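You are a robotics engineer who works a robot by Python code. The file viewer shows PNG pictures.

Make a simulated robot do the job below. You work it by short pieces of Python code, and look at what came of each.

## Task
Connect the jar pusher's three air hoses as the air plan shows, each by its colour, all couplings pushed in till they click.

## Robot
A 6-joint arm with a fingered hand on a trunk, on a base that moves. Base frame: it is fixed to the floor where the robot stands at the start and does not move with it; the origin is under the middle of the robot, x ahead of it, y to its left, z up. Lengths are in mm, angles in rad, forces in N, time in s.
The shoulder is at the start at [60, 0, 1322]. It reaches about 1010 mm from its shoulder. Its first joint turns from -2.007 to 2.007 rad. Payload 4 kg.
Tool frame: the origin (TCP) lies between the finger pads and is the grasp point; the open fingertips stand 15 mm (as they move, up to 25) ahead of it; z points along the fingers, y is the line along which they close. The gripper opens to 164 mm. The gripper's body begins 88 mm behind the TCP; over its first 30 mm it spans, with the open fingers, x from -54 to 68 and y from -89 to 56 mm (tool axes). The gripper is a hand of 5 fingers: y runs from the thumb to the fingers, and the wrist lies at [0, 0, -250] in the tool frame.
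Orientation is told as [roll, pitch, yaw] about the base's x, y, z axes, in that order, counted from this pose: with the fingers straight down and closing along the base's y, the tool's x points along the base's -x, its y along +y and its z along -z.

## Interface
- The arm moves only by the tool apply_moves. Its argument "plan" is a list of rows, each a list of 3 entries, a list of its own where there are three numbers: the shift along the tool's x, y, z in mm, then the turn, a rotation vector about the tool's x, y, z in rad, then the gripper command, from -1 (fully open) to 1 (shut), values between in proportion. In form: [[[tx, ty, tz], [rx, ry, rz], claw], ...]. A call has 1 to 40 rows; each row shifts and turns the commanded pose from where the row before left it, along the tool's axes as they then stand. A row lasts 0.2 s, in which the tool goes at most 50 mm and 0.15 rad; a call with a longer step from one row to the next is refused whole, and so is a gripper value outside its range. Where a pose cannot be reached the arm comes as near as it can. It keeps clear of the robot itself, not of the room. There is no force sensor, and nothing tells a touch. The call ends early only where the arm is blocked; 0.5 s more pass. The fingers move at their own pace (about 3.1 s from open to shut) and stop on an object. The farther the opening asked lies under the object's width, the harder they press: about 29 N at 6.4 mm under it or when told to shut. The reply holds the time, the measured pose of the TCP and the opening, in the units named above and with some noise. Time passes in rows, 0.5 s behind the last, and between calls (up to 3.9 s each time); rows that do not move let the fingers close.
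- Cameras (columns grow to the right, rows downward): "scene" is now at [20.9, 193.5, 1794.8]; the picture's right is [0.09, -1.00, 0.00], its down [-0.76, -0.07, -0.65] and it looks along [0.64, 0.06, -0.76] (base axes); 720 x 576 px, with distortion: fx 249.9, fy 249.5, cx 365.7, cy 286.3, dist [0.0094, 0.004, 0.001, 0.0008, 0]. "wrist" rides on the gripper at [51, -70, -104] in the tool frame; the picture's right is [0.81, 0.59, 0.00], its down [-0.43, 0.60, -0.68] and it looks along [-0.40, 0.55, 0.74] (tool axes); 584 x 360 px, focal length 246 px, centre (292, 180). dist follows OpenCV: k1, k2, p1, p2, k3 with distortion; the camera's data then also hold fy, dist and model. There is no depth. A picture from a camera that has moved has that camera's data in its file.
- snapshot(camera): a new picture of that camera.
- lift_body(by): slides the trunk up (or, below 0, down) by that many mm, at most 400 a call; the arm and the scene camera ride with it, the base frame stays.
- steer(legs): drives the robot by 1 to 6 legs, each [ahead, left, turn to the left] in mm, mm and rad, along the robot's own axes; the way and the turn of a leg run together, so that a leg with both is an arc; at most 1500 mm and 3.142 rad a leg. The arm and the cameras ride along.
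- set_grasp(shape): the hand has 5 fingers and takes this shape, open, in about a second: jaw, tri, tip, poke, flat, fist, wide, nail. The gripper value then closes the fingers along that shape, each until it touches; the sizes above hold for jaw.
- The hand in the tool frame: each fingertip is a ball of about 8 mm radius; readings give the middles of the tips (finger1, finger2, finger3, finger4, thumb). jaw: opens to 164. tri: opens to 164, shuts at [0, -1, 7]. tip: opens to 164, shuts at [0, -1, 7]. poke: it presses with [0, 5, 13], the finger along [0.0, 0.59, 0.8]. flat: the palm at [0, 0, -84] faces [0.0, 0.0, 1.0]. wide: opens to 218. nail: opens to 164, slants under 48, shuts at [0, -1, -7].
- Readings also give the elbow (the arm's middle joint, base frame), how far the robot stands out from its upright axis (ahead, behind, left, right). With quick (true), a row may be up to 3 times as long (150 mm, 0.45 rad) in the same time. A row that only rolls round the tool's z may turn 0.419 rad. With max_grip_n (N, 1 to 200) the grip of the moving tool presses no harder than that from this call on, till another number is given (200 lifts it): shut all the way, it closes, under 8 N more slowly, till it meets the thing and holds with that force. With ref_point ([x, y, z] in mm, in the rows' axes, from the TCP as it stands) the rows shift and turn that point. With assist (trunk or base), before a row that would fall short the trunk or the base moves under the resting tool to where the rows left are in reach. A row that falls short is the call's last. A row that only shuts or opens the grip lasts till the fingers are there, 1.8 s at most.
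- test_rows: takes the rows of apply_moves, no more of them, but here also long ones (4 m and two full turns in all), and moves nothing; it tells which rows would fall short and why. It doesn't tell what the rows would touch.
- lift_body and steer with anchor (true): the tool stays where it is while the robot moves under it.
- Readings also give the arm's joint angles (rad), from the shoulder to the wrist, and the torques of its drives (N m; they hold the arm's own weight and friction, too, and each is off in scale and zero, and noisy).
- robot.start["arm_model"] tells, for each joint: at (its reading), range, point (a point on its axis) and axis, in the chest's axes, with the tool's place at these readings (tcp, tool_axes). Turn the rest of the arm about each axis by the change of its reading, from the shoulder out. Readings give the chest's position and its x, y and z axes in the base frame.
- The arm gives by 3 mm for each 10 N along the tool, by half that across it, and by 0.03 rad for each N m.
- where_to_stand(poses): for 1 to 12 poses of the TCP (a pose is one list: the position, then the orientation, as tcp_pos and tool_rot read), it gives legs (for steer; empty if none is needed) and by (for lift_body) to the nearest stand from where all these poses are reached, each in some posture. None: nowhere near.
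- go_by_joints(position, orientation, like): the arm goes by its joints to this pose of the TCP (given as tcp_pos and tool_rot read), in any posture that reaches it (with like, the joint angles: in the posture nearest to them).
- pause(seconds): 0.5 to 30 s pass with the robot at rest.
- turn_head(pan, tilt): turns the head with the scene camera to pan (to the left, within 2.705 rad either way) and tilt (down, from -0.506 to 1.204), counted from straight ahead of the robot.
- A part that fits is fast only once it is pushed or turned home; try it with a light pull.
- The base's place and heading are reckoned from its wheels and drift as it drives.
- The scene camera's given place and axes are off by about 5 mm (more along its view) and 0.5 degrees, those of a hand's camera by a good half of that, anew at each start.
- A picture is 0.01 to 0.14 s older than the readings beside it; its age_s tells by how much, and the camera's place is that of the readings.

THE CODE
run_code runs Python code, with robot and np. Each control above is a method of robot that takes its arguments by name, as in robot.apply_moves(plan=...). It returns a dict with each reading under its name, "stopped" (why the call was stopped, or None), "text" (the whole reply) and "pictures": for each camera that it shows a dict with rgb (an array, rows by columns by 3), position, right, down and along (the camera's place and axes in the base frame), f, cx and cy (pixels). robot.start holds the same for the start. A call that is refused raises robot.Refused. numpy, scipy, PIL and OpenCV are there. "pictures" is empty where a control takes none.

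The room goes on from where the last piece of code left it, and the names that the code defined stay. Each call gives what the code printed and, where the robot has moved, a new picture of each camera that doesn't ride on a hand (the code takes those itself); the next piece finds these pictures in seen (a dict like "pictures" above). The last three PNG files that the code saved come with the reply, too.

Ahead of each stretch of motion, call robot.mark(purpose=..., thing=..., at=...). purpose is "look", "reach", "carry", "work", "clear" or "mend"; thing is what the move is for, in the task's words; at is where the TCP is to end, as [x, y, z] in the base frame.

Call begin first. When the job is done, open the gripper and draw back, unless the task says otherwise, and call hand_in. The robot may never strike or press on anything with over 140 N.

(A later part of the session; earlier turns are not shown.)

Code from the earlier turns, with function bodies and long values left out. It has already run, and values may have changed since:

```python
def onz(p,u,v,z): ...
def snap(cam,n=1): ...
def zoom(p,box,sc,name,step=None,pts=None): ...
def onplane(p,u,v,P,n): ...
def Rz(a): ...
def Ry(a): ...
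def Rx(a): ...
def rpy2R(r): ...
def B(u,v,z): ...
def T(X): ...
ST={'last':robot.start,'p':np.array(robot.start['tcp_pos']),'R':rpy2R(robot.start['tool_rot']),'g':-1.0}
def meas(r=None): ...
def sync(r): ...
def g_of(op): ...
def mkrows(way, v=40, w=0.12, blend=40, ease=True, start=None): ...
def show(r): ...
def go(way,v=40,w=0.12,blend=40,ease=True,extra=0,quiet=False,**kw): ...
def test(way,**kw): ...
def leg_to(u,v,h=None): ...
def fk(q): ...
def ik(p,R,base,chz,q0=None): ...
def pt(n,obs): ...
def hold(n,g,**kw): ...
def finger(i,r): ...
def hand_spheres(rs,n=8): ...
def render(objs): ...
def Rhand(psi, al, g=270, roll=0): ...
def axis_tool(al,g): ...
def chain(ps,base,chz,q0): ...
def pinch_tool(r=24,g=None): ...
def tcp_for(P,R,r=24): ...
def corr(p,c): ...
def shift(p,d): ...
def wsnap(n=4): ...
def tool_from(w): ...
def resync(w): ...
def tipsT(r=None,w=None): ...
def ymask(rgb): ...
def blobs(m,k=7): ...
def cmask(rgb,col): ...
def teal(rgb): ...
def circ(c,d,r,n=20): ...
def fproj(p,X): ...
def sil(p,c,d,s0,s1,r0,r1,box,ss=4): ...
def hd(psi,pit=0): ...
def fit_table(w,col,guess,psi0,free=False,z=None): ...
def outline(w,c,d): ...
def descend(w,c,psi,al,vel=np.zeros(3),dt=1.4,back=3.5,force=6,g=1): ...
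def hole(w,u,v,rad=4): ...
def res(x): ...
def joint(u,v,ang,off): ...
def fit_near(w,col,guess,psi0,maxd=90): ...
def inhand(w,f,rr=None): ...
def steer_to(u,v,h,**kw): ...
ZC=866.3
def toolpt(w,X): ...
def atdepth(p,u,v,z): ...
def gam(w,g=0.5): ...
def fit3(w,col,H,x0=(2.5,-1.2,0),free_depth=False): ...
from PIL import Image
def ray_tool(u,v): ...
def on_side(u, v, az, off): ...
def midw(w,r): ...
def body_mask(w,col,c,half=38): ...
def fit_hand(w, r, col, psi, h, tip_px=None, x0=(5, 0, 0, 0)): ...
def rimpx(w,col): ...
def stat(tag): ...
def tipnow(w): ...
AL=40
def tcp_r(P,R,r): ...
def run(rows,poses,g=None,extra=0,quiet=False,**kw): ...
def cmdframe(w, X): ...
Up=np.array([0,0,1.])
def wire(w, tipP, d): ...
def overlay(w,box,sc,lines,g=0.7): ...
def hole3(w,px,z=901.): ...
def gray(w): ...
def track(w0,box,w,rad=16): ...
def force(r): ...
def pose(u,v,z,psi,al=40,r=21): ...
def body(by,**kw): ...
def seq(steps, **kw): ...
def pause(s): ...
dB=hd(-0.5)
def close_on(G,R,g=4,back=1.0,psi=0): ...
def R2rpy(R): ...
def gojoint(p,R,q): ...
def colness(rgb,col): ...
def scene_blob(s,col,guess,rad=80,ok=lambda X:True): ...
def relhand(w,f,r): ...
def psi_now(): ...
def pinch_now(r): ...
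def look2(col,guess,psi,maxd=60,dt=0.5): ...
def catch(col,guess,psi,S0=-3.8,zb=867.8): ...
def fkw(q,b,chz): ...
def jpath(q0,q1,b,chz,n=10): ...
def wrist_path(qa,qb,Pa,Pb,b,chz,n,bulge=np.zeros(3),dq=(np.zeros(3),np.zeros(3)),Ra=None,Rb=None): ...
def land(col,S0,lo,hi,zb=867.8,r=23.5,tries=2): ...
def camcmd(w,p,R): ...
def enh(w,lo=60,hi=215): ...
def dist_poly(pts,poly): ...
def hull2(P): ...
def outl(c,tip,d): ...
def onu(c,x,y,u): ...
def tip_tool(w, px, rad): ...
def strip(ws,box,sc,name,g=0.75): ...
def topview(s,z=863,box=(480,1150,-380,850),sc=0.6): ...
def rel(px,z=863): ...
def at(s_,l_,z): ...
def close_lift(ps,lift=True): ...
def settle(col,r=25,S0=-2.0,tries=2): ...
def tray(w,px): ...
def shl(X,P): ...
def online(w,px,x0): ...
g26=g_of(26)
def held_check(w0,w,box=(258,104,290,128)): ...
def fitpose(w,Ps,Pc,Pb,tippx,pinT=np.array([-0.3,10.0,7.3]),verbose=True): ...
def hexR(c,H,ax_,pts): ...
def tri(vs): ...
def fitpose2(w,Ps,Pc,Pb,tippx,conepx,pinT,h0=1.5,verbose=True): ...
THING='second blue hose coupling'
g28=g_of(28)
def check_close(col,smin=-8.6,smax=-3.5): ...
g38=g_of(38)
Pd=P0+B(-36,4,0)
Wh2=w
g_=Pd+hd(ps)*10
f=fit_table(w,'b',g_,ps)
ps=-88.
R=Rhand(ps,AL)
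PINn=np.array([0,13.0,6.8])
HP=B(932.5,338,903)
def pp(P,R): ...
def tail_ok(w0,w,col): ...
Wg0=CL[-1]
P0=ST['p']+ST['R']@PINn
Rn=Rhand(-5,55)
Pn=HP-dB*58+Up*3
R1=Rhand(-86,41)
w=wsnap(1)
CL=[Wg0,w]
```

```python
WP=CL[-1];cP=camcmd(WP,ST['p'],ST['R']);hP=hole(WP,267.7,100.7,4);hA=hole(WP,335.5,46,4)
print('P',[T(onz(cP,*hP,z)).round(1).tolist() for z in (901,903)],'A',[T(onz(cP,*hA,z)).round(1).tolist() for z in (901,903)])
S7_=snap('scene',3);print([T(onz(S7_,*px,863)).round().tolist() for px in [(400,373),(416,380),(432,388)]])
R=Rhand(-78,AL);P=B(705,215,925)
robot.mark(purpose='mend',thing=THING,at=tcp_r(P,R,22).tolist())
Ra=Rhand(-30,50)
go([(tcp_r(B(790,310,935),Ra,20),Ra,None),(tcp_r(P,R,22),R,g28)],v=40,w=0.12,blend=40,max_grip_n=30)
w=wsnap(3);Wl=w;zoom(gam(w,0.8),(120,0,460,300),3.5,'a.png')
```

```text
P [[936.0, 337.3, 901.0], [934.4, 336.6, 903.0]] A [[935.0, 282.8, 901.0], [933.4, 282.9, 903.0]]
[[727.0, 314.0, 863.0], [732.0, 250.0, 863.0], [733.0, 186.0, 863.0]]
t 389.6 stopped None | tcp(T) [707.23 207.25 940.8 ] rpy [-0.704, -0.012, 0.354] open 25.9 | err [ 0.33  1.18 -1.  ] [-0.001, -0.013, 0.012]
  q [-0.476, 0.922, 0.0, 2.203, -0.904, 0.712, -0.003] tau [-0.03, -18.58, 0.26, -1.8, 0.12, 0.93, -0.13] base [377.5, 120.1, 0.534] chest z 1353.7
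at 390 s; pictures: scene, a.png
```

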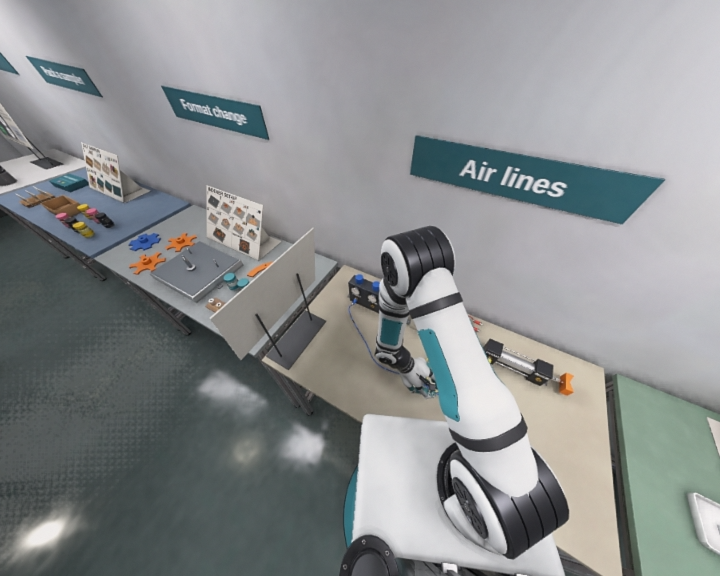

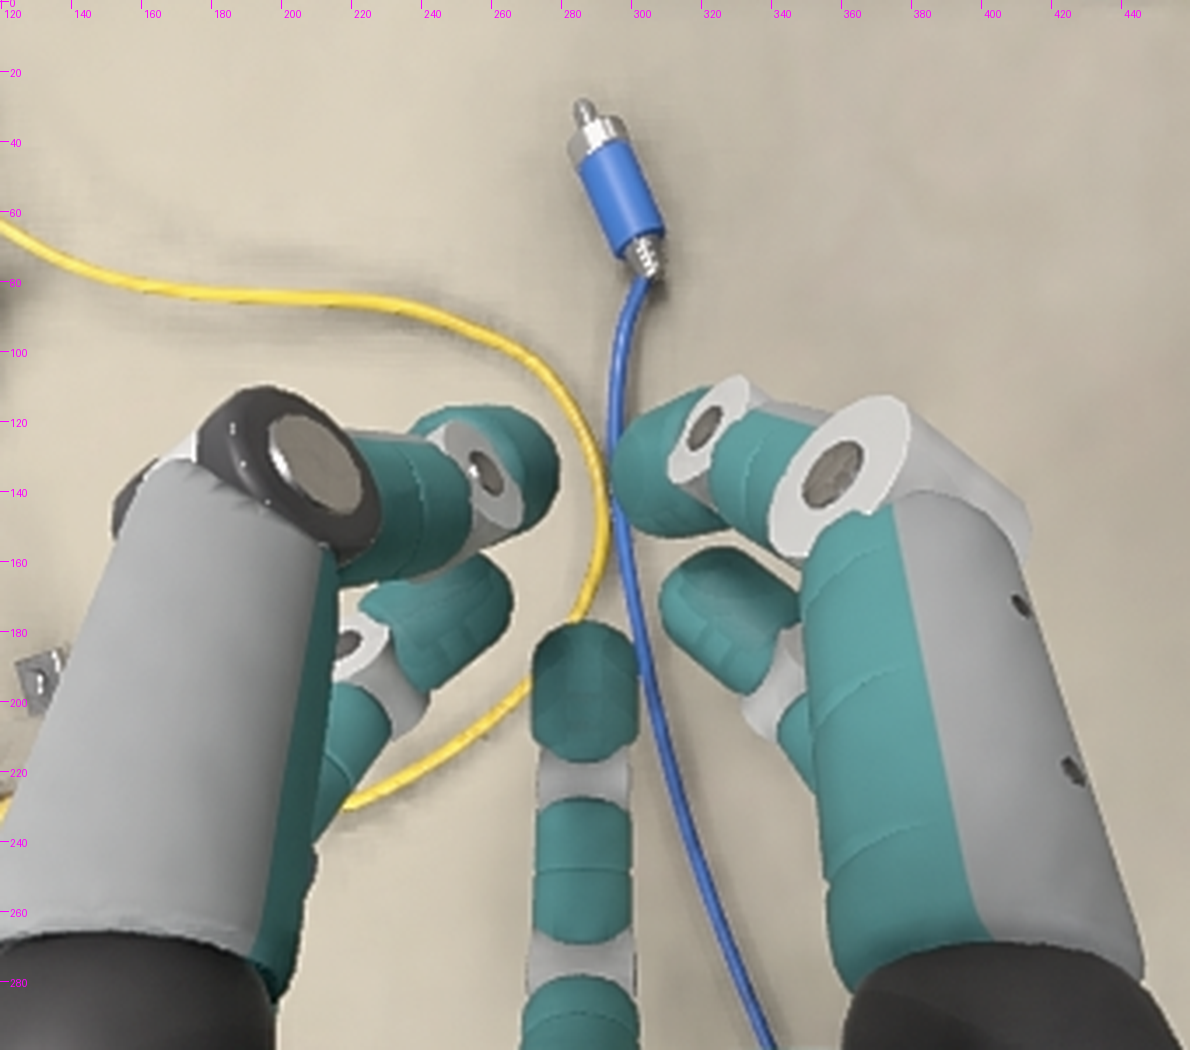

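```python
cf=camcmd(Wl,ST['p'],ST['R']);f=fit_near(cf,'b',onz(cf,297,57,ZC),-85,30);print(T(f[0]),f[1:3])
tipc=onz(cf,286.3,30.8,ZC);ce=onz(cf,306,77.5,ZC);v_=T(tipc-ce);print(np.degrees(np.arctan2(v_[1],v_[0])),np.linalg.norm(v_))
ps=float(f[1]);R=Rhand(ps,AL);rim=f[0]-hd(ps)*10.2;Wh2=cf;CL=[]
print('yellow',[rel(p,862) for p in [(255,93),(270,102),(282,116)]],'blue',[rel(p,865) for p in [(302,83),(297,95),(295,115)]])
robot.mark(purpose='reach',thing=THING,at=tcp_r(at(-6,0.5,867.4),R,21).tolist())
go([(tcp_r(at(-18,0.5,897),R,21),R,g26),(tcp_r(at(-7,0.5,882),R,21),R,g26)],v=28,blend=10,max_grip_n=7,quiet=True)
w=wsnap(1);f=fit_table(w,'b',at(10,0,ZC),ps);print(relhand(w,f,21),f[1:3])
if f[2]<90:
    rim=cmdframe(w,f[0])-hd(ps)*10.2
    seq([(tcp_r(at(-6,1,876),R,21),R,g26),(tcp_r(at(-6,0.8,870.5),R,21),R,g26),(tcp_r(at(-6,0.5,867.4),R,21),R,g26)],max_grip_n=7)
    ok=check_close('b')
strip([w]+CL,(245,95,330,215),5,'a.png')
```

```text
[704.06 119.87 866.3 ] (np.float64(-81.93352033899706), np.float64(34.8))
-82.0332225714142 41.57080274575243
yellow [(np.float64(6.9), np.float64(48.5)), (np.float64(-7.4), np.float64(38.5)), (np.float64(-23.6), np.float64(33.2))] blue [(np.float64(-8.7), np.float64(5.0)), (np.float64(-15.3), np.float64(12.8)), (np.float64(-29.2), np.float64(21.1))]
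(-9.30163317947318, -0.9317509914411302, 881.2800708164162) (np.float64(-82.47936651050651), np.float64(38.2))
t 392.2 stopped None | tcp(T) [703.48 124.21 883.2 ] rpy [-0.701, -0.003, 0.285] open 26.1 | err [ 0.3  -0.51 -0.48] [-0.002, -0.004, 0.011]
  q [-0.286, 1.096, 0.0, 2.217, -1.234, 0.625, 0.26] tau [-0.13, -17.68, 0.28, 0.2, 0.12, 0.45, -0.1] base [377.5, 120.1, 0.534] chest z 1353.8
s -6.3 l 0.8 z 868.5 yaw 0.6 cost 23 [[20.6, -6.3, 5.9], [11.7, 16.0, 6.1], [-13.9, 15.5, 5.3], [-20.2, -6.9, 7.5], [0.5, -20.7, 7.6]]
t 393.7 stopped None | tcp(T) [704.05 125.44 881.3 ] rpy [-0.701, -0.003, 0.285] open 15.5 | err [ 0.87  0.73 -0.38] [-0.002, -0.004, 0.011]
  q [-0.288, 1.103, 0.0, 2.213, -1.237, 0.625, 0.264] tau [-0.32, -16.91, 0.57, 0.42, 0.28, 0.34, -0.12] base [377.5, 120.1, 0.534] chest z 1353.7
[[15.4, -4.8, 6.0], [11.0, 12.0, 5.8], [-9.8, 11.5, 7.1], [-14.4, -5.6, 7.0], [-0.2, -16.0, 6.3]]
at 394 s; pictures: scene, a.png
```

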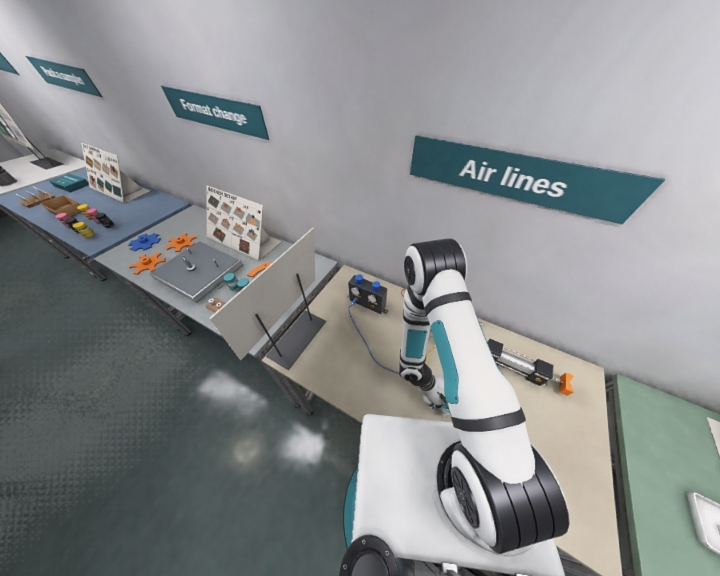

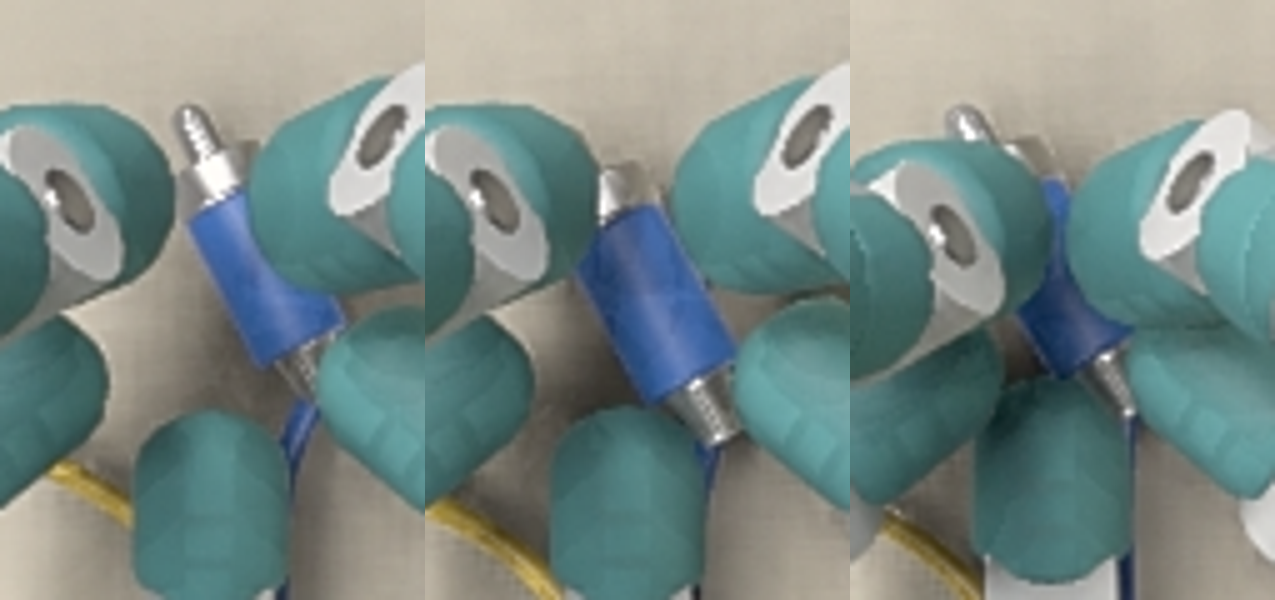

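```python
CL=[CL[-1]]
r=hold(2,1.0,max_grip_n=7);CL.append(wsnap(1));print(np.round(r['fingertips'],1).tolist())
r=pause(1.5);CL.append(wsnap(1));print(np.round(r['fingertips'],1).tolist())
strip(CL,(245,95,330,215),5,'a.png')
```

```text
t 395.1 stopped None | tcp(T) [704.06 126.25 882.9 ] rpy [-0.703, -0.004, 0.286] open 0.0 | err [0.88 1.53 1.22] [-0.004, -0.005, 0.012]
  q [-0.29, 1.1, 0.0, 2.211, -1.232, 0.628, 0.26] tau [-0.23, -15.82, 0.23, 0.7, 0.23, -0.18, -0.02] base [377.5, 120.1, 0.534] chest z 1353.8
[[10.0, -0.6, 10.5], [9.2, 11.4, 6.8], [-7.8, 10.7, 6.5], [-8.3, -1.8, 11.2], [-0.1, -8.2, 8.8]]
t 396.6 stopped None | tcp(T) [703.96 126.26 883.  ] rpy [-0.703, -0.004, 0.286] open 0.0 | err [0.78 1.55 1.32] [-0.004, -0.005, 0.012]
  q [-0.29, 1.1, 0.0, 2.213, -1.232, 0.628, 0.26] tau [0.21, -15.28, 0.25, 0.55, 0.29, -0.17, -0.1] base [377.5, 120.1, 0.534] chest z 1353.7
[[10.0, -0.6, 10.5], [9.2, 11.4, 6.8], [-7.8, 10.7, 6.5], [-8.3, -1.8, 11.2], [-0.4, -6.6, 7.7]]
at 397 s; pictures: scene, a.png
```

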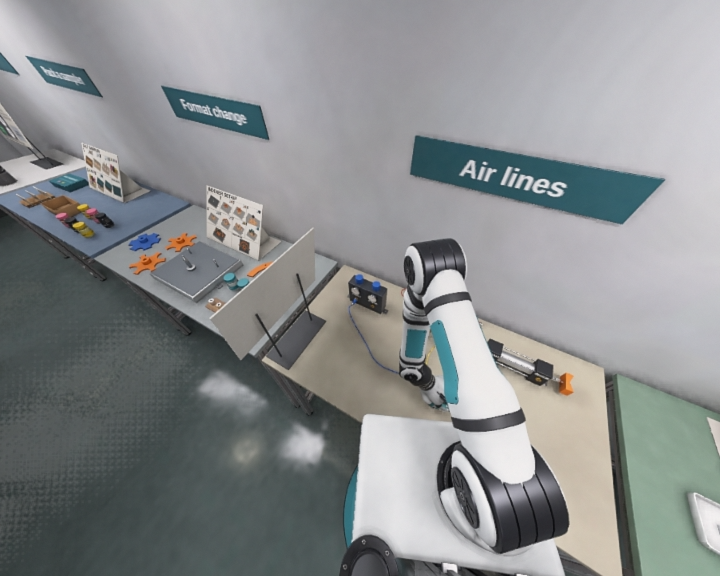

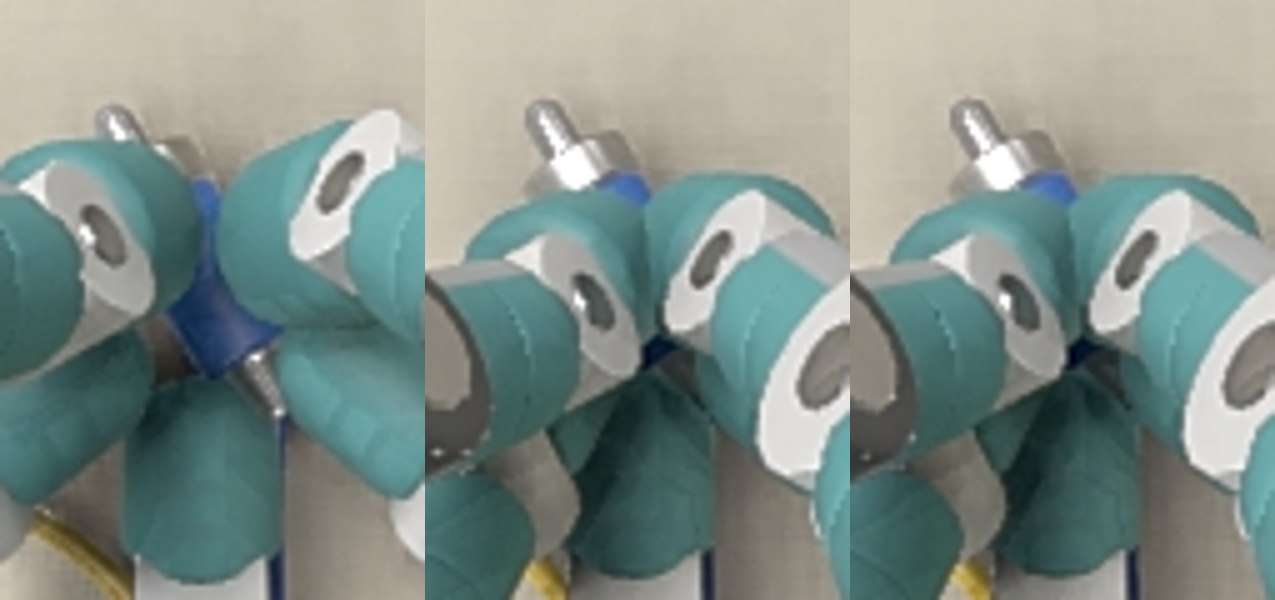

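```python
PINs=np.array([0.3,10.5,6.8]);P0=ST['p']+ST['R']@PINs;Wg0=CL[-1]
robot.mark(purpose='carry',thing='second blue hose coupling to valve port P',at=pp(Pn,Rn).tolist())
R1=Rhand(ps+2,44)
go([(P0+Up*4-R@PINs,R,None),(P0+Up*28+B(-4,2,0)-R1@PINs,R1,None)],v=7,w=0.06,blend=3,ease=False,max_grip_n=7)
w=wsnap(1);CL=[Wg0,w];print(np.round(ST['last']['fingertips'],1).tolist())
strip(CL,(245,95,330,215),7,'a.png')
```

```text
t 397.9 stopped None | tcp(T) [701.1  128.26 910.  ] rpy [-0.769, -0.005, 0.315] open 0.0 | err [1.94 0.68 0.09] [0.001, -0.005, 0.006]
  q [-0.349, 1.051, 0.0, 2.246, -1.159, 0.695, 0.218] tau [-0.09, -17.21, 0.26, -0.03, 0.25, 1.07, -0.07] base [377.5, 120.1, 0.534] chest z 1353.7
[[9.0, 0.7, 9.4], [9.2, 11.4, 6.8], [-7.0, 10.8, 4.9], [-7.6, 0.5, 10.6], [-0.4, -6.6, 7.7]]
at 398 s; pictures: scene, a.png
```

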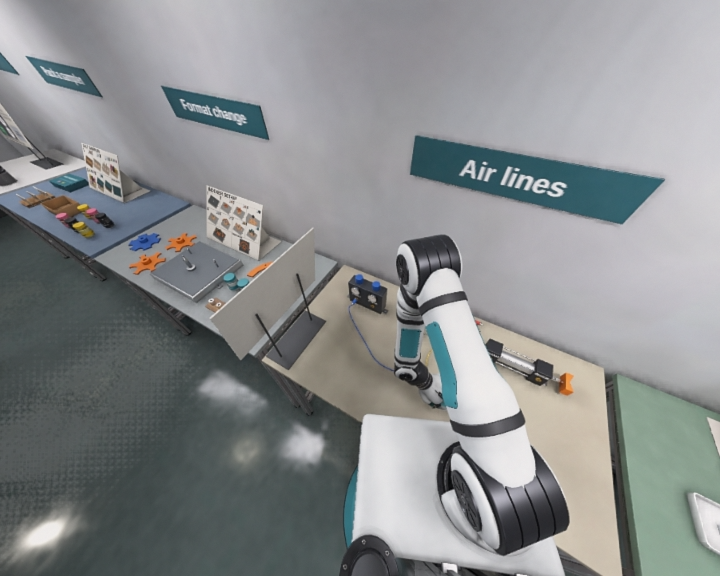

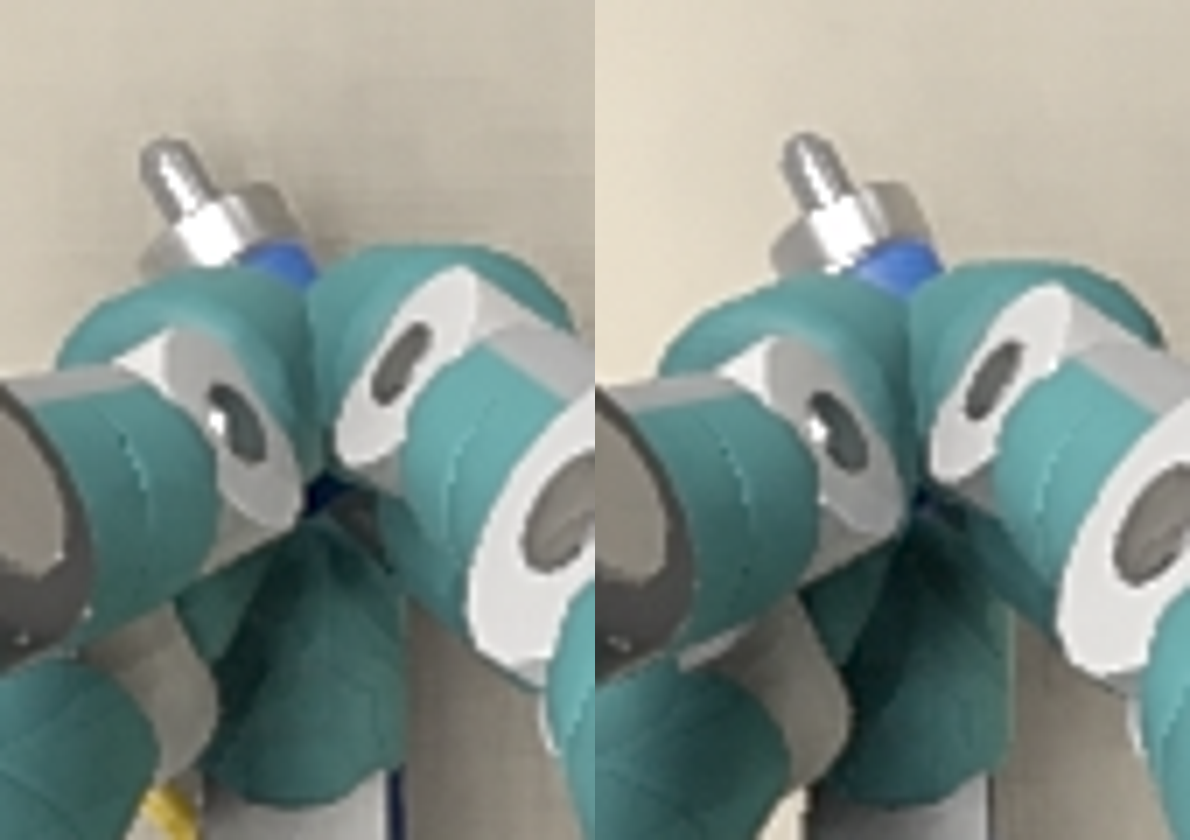

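```python
import linecache, inspect
ks=sorted([k for k in linecache.cache if k.startswith('code')],key=lambda s:int(s[4:]) if s[4:].isdigit() else -1)
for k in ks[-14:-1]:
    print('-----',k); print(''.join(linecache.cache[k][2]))
s=snap('scene',3);w=wsnap(3)
Image.fromarray(gam(s,0.8)).resize((1440,1152),Image.BICUBIC).save('s.png')
Image.fromarray(gam(w,0.75)).resize((1168,720),Image.BICUBIC).save('w.png')
show(ST['last'])
```

```text
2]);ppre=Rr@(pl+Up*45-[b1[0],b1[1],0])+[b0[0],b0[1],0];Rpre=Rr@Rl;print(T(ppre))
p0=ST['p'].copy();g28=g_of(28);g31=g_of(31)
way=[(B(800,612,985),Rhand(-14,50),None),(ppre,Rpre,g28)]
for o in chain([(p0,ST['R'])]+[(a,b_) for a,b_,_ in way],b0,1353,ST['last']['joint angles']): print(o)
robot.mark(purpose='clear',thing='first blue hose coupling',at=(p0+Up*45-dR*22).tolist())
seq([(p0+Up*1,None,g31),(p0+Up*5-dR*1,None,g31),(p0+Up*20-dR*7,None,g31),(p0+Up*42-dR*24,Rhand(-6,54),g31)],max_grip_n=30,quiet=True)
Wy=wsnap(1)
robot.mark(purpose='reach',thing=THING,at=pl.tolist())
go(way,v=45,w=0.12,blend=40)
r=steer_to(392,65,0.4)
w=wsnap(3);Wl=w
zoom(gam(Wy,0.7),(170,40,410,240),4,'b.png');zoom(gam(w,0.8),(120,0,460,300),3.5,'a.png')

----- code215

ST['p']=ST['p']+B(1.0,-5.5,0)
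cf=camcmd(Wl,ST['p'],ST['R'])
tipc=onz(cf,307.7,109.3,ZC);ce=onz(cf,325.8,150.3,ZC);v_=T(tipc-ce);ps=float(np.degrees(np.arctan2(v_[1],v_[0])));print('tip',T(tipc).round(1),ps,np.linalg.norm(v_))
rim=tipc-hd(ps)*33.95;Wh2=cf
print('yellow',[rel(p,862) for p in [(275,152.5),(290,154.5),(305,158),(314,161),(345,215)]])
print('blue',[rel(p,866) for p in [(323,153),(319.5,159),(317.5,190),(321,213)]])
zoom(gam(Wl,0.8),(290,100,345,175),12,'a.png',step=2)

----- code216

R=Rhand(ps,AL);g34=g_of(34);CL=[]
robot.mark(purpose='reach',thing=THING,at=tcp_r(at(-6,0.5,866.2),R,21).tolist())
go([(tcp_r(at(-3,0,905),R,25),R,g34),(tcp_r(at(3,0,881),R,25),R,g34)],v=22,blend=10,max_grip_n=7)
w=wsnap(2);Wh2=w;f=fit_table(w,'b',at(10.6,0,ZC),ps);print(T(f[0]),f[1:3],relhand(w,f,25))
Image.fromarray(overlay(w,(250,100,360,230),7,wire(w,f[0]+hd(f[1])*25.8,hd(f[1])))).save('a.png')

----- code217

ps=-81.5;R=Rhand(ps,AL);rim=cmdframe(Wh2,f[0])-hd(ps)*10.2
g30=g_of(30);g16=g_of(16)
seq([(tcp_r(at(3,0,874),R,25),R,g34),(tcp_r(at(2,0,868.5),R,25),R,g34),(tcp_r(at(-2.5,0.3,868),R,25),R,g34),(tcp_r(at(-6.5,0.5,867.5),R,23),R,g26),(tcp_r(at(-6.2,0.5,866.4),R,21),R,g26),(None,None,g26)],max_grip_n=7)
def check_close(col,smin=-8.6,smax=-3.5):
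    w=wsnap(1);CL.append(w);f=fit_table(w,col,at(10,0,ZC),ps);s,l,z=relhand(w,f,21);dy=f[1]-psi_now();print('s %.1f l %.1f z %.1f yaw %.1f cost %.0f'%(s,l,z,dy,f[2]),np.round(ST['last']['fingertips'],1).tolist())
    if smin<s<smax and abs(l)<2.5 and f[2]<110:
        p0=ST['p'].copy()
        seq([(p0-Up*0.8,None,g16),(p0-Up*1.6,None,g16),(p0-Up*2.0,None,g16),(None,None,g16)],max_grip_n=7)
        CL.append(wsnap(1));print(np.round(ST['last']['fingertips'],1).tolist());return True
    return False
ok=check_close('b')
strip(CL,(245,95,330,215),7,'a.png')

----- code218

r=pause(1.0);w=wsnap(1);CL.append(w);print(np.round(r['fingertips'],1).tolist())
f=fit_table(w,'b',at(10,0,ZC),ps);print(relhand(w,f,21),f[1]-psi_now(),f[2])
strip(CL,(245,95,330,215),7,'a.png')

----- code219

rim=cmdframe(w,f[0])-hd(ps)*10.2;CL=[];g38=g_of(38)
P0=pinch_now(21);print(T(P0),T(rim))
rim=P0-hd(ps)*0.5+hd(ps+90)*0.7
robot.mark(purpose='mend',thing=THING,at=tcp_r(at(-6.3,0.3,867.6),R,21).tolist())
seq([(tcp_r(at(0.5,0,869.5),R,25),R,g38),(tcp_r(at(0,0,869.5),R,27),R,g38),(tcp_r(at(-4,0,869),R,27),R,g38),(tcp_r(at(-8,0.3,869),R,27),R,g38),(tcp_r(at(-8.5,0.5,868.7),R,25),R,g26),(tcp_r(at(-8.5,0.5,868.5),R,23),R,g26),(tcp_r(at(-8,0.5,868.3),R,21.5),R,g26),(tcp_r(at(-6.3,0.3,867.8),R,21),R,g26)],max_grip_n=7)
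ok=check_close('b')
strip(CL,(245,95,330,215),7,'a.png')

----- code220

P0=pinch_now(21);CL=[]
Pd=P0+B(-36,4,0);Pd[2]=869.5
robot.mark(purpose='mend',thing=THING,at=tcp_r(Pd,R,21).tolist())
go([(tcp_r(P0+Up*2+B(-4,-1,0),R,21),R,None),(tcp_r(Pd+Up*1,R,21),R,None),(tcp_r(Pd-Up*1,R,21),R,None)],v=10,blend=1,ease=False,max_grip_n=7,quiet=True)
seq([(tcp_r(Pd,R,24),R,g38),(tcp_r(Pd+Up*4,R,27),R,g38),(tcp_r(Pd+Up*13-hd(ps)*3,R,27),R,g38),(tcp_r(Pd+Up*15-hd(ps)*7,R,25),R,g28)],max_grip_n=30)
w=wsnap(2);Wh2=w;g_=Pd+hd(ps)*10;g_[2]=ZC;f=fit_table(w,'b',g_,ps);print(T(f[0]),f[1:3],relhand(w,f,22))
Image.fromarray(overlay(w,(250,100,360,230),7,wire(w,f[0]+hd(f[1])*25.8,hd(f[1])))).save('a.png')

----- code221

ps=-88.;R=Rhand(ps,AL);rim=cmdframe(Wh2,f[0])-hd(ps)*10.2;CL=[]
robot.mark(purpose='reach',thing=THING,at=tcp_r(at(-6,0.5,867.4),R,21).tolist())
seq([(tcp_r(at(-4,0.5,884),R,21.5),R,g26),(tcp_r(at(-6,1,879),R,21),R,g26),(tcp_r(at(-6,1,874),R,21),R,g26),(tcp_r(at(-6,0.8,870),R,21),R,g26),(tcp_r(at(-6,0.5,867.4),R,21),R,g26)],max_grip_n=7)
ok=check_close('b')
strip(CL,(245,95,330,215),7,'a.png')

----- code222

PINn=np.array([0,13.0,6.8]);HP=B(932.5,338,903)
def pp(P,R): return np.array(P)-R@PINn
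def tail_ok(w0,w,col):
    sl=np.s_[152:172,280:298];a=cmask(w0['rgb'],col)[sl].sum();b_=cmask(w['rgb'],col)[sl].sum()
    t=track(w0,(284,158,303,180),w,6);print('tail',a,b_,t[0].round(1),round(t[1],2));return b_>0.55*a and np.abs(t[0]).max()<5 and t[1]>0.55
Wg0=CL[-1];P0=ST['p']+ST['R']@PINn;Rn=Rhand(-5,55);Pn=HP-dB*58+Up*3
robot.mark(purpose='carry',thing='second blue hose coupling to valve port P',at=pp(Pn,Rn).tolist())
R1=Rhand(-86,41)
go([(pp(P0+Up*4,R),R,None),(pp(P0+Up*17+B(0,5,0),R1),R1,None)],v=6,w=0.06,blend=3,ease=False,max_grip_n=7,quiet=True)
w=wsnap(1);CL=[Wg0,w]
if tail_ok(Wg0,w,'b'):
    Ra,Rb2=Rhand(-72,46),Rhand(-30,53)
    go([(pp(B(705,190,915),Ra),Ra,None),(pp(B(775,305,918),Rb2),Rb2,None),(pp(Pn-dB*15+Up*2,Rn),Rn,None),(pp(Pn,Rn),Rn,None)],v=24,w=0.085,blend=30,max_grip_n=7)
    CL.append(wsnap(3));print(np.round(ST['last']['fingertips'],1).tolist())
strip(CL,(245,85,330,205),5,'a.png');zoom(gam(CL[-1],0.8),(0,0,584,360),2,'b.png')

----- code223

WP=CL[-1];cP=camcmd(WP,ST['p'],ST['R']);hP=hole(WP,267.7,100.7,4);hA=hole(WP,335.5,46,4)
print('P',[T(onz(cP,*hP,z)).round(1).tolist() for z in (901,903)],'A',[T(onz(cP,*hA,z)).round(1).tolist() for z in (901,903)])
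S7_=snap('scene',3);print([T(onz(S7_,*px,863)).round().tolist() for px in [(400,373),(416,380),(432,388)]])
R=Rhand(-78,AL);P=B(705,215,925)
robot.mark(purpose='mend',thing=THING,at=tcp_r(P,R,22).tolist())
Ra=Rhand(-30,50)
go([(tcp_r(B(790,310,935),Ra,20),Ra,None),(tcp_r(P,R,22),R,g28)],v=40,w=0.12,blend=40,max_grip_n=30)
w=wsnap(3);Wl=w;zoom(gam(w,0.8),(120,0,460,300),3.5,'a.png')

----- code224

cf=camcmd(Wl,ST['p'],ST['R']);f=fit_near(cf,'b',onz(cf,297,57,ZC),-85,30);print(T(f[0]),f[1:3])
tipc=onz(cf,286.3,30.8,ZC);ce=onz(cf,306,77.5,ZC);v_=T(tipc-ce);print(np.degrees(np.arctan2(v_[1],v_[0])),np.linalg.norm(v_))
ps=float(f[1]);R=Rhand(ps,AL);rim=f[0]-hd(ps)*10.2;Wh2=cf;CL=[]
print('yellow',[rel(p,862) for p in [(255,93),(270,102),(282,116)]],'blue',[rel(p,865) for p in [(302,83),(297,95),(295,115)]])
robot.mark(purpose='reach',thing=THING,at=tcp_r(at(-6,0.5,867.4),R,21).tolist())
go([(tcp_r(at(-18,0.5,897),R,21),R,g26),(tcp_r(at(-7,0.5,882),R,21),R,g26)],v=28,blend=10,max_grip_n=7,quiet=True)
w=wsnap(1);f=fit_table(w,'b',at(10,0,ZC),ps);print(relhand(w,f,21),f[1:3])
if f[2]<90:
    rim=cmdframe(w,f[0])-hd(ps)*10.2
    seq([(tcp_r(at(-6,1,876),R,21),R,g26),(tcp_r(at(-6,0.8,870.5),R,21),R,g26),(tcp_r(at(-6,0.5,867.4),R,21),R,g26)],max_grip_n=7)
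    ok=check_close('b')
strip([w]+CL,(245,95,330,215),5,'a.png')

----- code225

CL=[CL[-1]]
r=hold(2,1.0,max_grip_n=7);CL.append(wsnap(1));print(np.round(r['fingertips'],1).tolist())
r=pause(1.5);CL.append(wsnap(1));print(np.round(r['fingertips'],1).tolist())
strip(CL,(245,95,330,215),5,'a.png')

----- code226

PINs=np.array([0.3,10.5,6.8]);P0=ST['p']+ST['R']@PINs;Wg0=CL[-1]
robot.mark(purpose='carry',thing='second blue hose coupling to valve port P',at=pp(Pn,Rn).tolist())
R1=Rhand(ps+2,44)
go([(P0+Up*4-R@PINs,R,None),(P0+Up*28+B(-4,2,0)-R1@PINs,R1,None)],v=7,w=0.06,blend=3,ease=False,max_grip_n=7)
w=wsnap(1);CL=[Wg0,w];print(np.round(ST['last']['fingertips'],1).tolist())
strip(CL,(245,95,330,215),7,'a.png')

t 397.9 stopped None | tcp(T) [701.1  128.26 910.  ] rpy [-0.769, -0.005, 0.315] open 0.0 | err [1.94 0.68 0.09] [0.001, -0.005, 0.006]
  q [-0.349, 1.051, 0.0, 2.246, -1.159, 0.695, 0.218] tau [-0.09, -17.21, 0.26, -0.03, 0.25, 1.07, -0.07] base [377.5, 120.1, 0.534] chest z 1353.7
at 398 s; pictures: s.png, w.png
```

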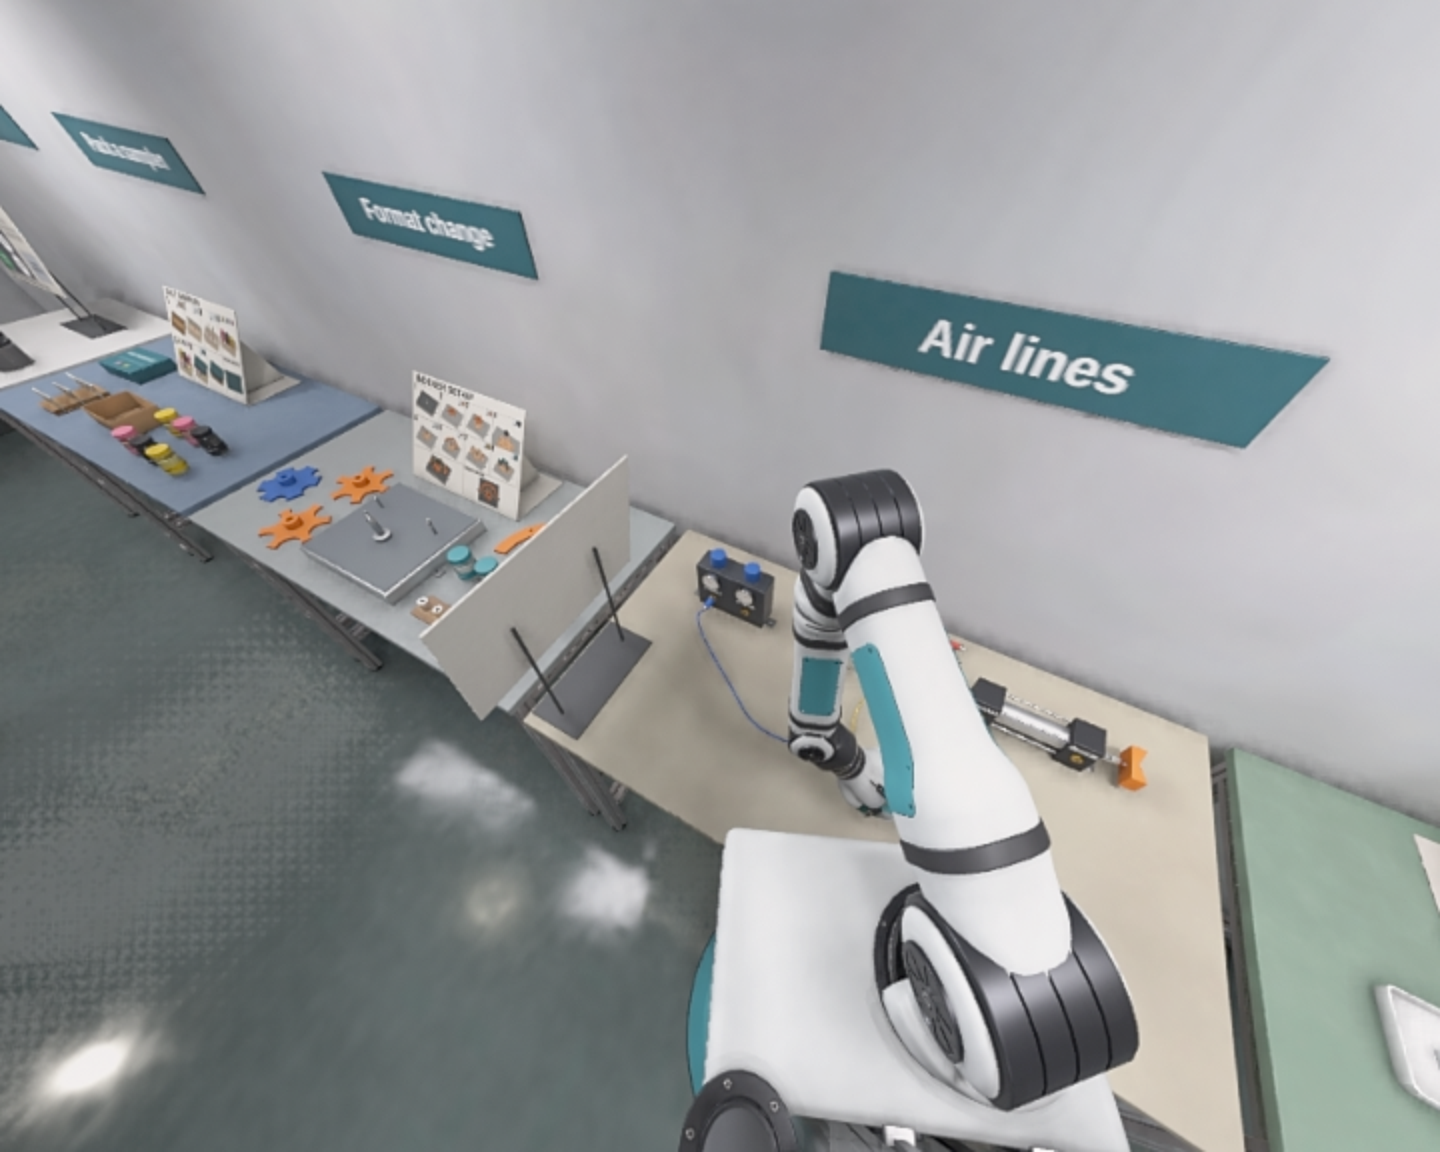

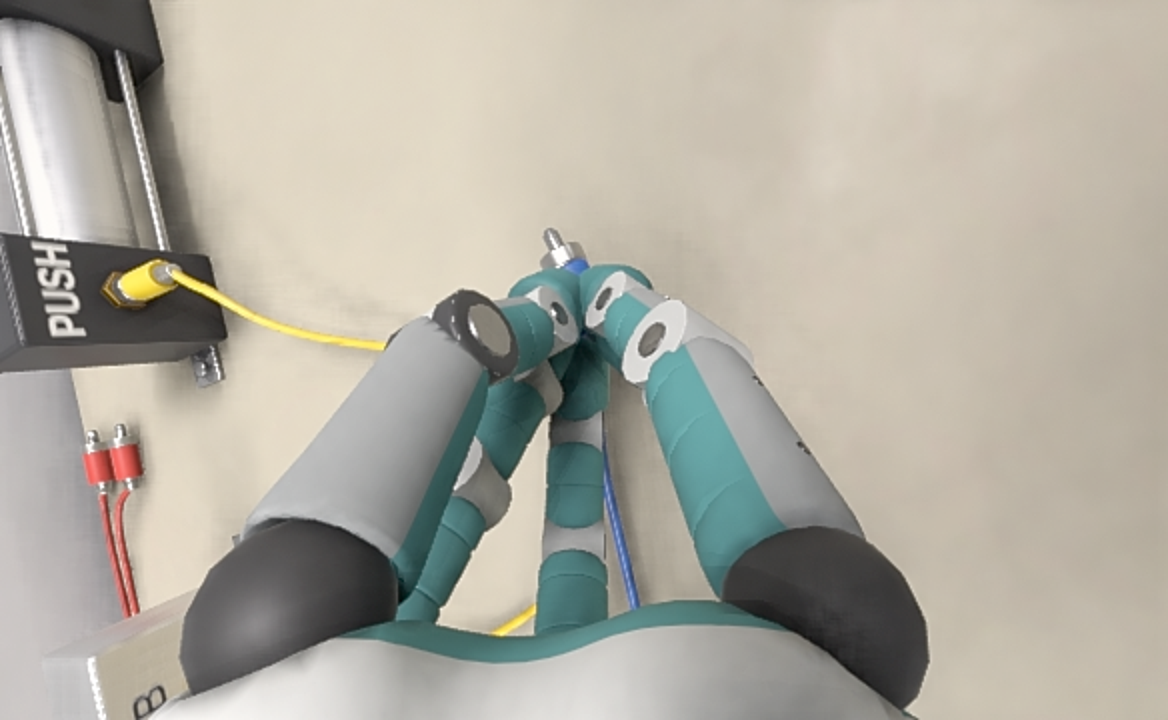

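```python
zoom(gam(w,0.8),(255,100,315,160),16,'a.png',step=2)
```

```text
at 398 s; pictures: a.png
```

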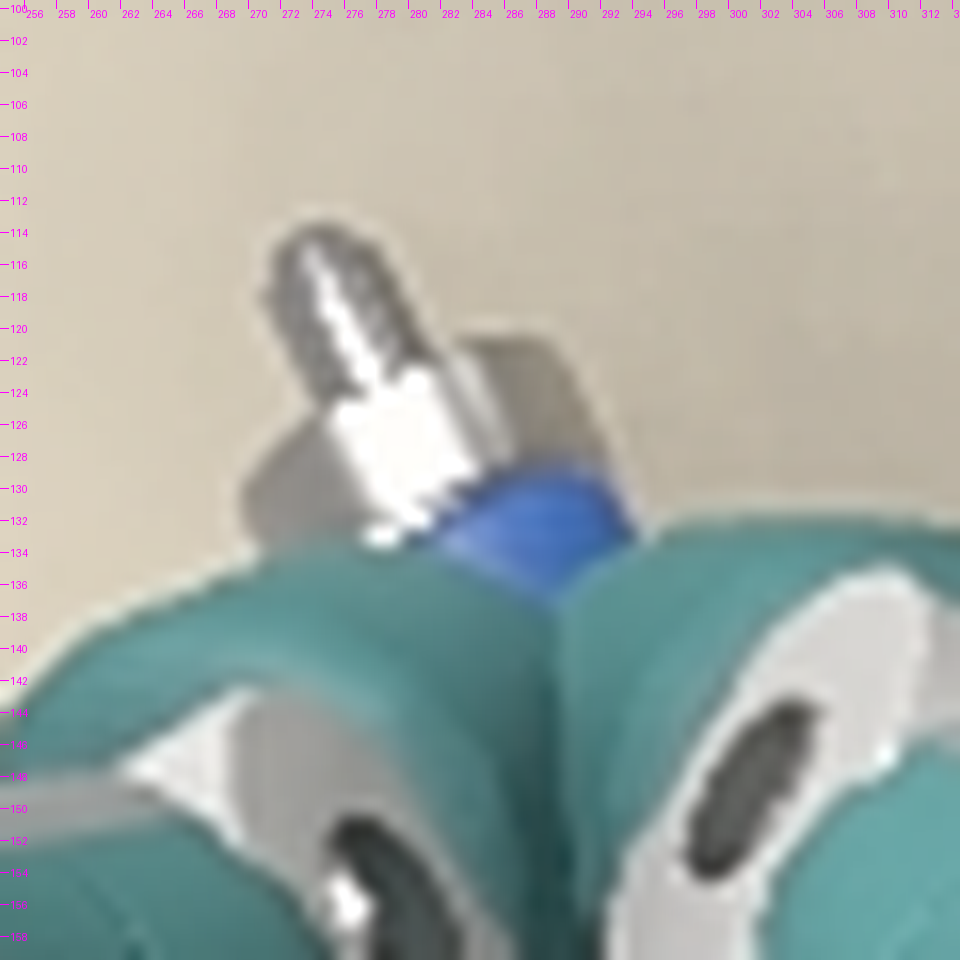

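```python
Wc0=w
print(np.round(ST['last']['fingertips'],1).tolist())
FP=fitpose2(w,[(271.2,117.5),(272,114.8),(274.5,113.3),(277.5,114.6),(280.2,120),(274,123.5)],[(284,120.6),(288,120.6),(291,125.5),(269.4,130.5),(272,126.8)],[(293.3,132)],(275,117.3),None,PINs)
print(FP['tipT'],FP['dT'],T(ST['R']@FP['dT']))
Image.fromarray(overlay(w,(255,100,325,180),11,wire(camcmd(w,ST['p'],ST['R']),FP['tip'],FP['d']))).save('a.png')
print([T(onz(s,*px,863)).round().tolist() for px in [(349.5,307),(351,318),(360,336),(372,356),(382,366),(393,370)]])
```

```text
[[9.0, 0.7, 9.4], [9.2, 11.4, 6.8], [-7.0, 10.8, 4.9], [-7.6, 0.5, 10.6], [-0.4, -6.6, 7.7]]
{'tip': array([706.59,  88.69, 888.92]), 'd': array([ 0.21, -0.97, -0.12]), 'head': np.float64(-77.6), 'pitch': np.float64(-6.6), 'ahead': np.float64(43.2), 'lat': np.float64(0.9), 'h': np.float64(3.8), 'tipT': array([ -0.52, -13.9 ,  42.6 ]), 'dT': array([-0.04, -0.63,  0.77]), 'res': array([ 0.1, -0. , -0.2,  0.2,  0.3,  0.5, -0.1, -0.3,  0.4,  0.2,  0.3,
        0.1])} cost 0.57
[ -0.52 -13.9   42.6 ] [-0.04 -0.63  0.77] [ 0.21 -0.97 -0.12]
[[904.0, 649.0, 863.0], [855.0, 611.0, 863.0], [794.0, 530.0, 863.0], [737.0, 442.0, 863.0], [719.0, 388.0, 863.0], [725.0, 343.0, 863.0]]
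at 398 s; pictures: a.png
```

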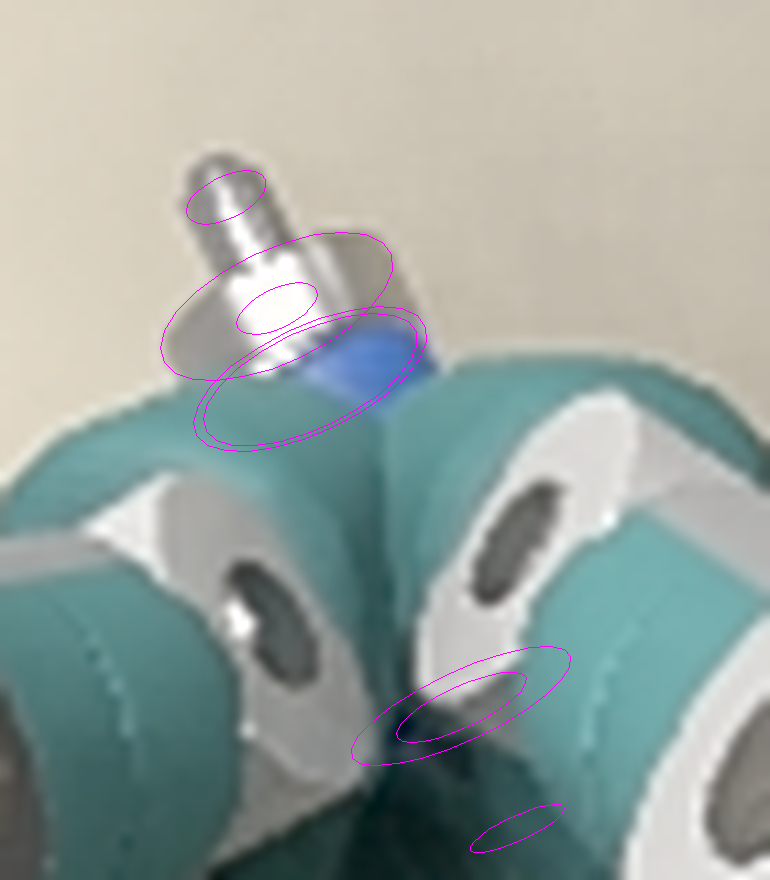

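```python
HP=B(934.4,336.6,903);HA=B(933.4,282.9,903);tT=FP['tipT'].copy()
def ps_(P,R): return np.array(P)-R@PINs
Rn=Rhand(-3,50.5);pn=HP-dB*16+Up*1-Rn@tT;print(T(pn),T(pn+Rn@PINs))
Ra,Rb2,Rc_=Rhand(-62,45),Rhand(-32,48),Rhand(-8,50)
way=[(ps_(B(762,160,940),Ra),Ra,None),(ps_(B(826,242,945),Rb2),Rb2,None),(ps_(B(852,328,915),Rc_),Rc_,None),(pn,Rn,None)]
for o in chain([(ST['p'],ST['R'])]+[(a,b_) for a,b_,_ in way],ST['last']['robot x, y, heading'],1353.7,ST['last']['joint angles']): print(o)
robot.mark(purpose='carry',thing='second blue hose coupling to valve port P',at=pn.tolist())
go(way,v=20,w=0.085,blend=35,max_grip_n=7)
w=wsnap(4);WP1=w;print(np.round(ST['last']['fingertips'],1).tolist())
zoom(gam(w,0.7),(240,80,320,160),12,'a.png',step=2);zoom(gam(w,0.8),(0,0,584,360),2,'b.png')
```

```text
[876.72 338.4  920.37] [875.27 338.18 907.94]
([-0.36, 0.93, 0.0, 2.26, -1.35, 0.77, 0.07], 'minlim', 0.3, 'jump', 0.04, 'err', 0, 'elbow', [667.0, 301.0, 1535.0], 'wrist', [681.0, 314.0, 1129.0])
([-0.43, 0.94, 0.0, 2.23, -1.78, 0.84, 0.04], 'minlim', 0.31, 'jump', 0.04, 'err', 0, 'elbow', [652.0, 320.0, 1530.0], 'wrist', [670.0, 340.0, 1125.0])
([-0.48, 1.06, 0.0, 2.14, -2.16, 0.9, 0.06], 'minlim', 0.34, 'jump', 0.04, 'err', 0, 'elbow', [653.0, 342.0, 1494.0], 'wrist', [664.0, 355.0, 1088.0])
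([-0.42, 1.08, 0.0, 2.1, -2.29, 0.91, 0.04], 'minlim', 0.43, 'jump', 0.01, 'err', 0, 'elbow', [669.0, 333.0, 1485.0], 'wrist', [684.0, 349.0, 1079.0])
t 402.1 stopped None | tcp(T) [875.53 340.1  918.4 ] rpy [-0.889, 0.004, 1.661] open 0.0 | err [-1.19  1.7  -1.97] [-0.003, -0.008, 0.01]
  q [-0.422, 1.089, 0.0, 2.107, -2.3, 0.925, 0.049] tau [-0.09, -20.19, 0.24, -2.4, 0.04, 1.07, -0.12] base [377.5, 120.1, 0.534] chest z 1353.7
[[9.0, 0.7, 9.4], [9.2, 11.4, 6.8], [-7.0, 10.8, 4.9], [-7.6, 0.5, 10.6], [-0.4, -6.6, 7.7]]
at 402 s; pictures: scene, a.png, b.png
```

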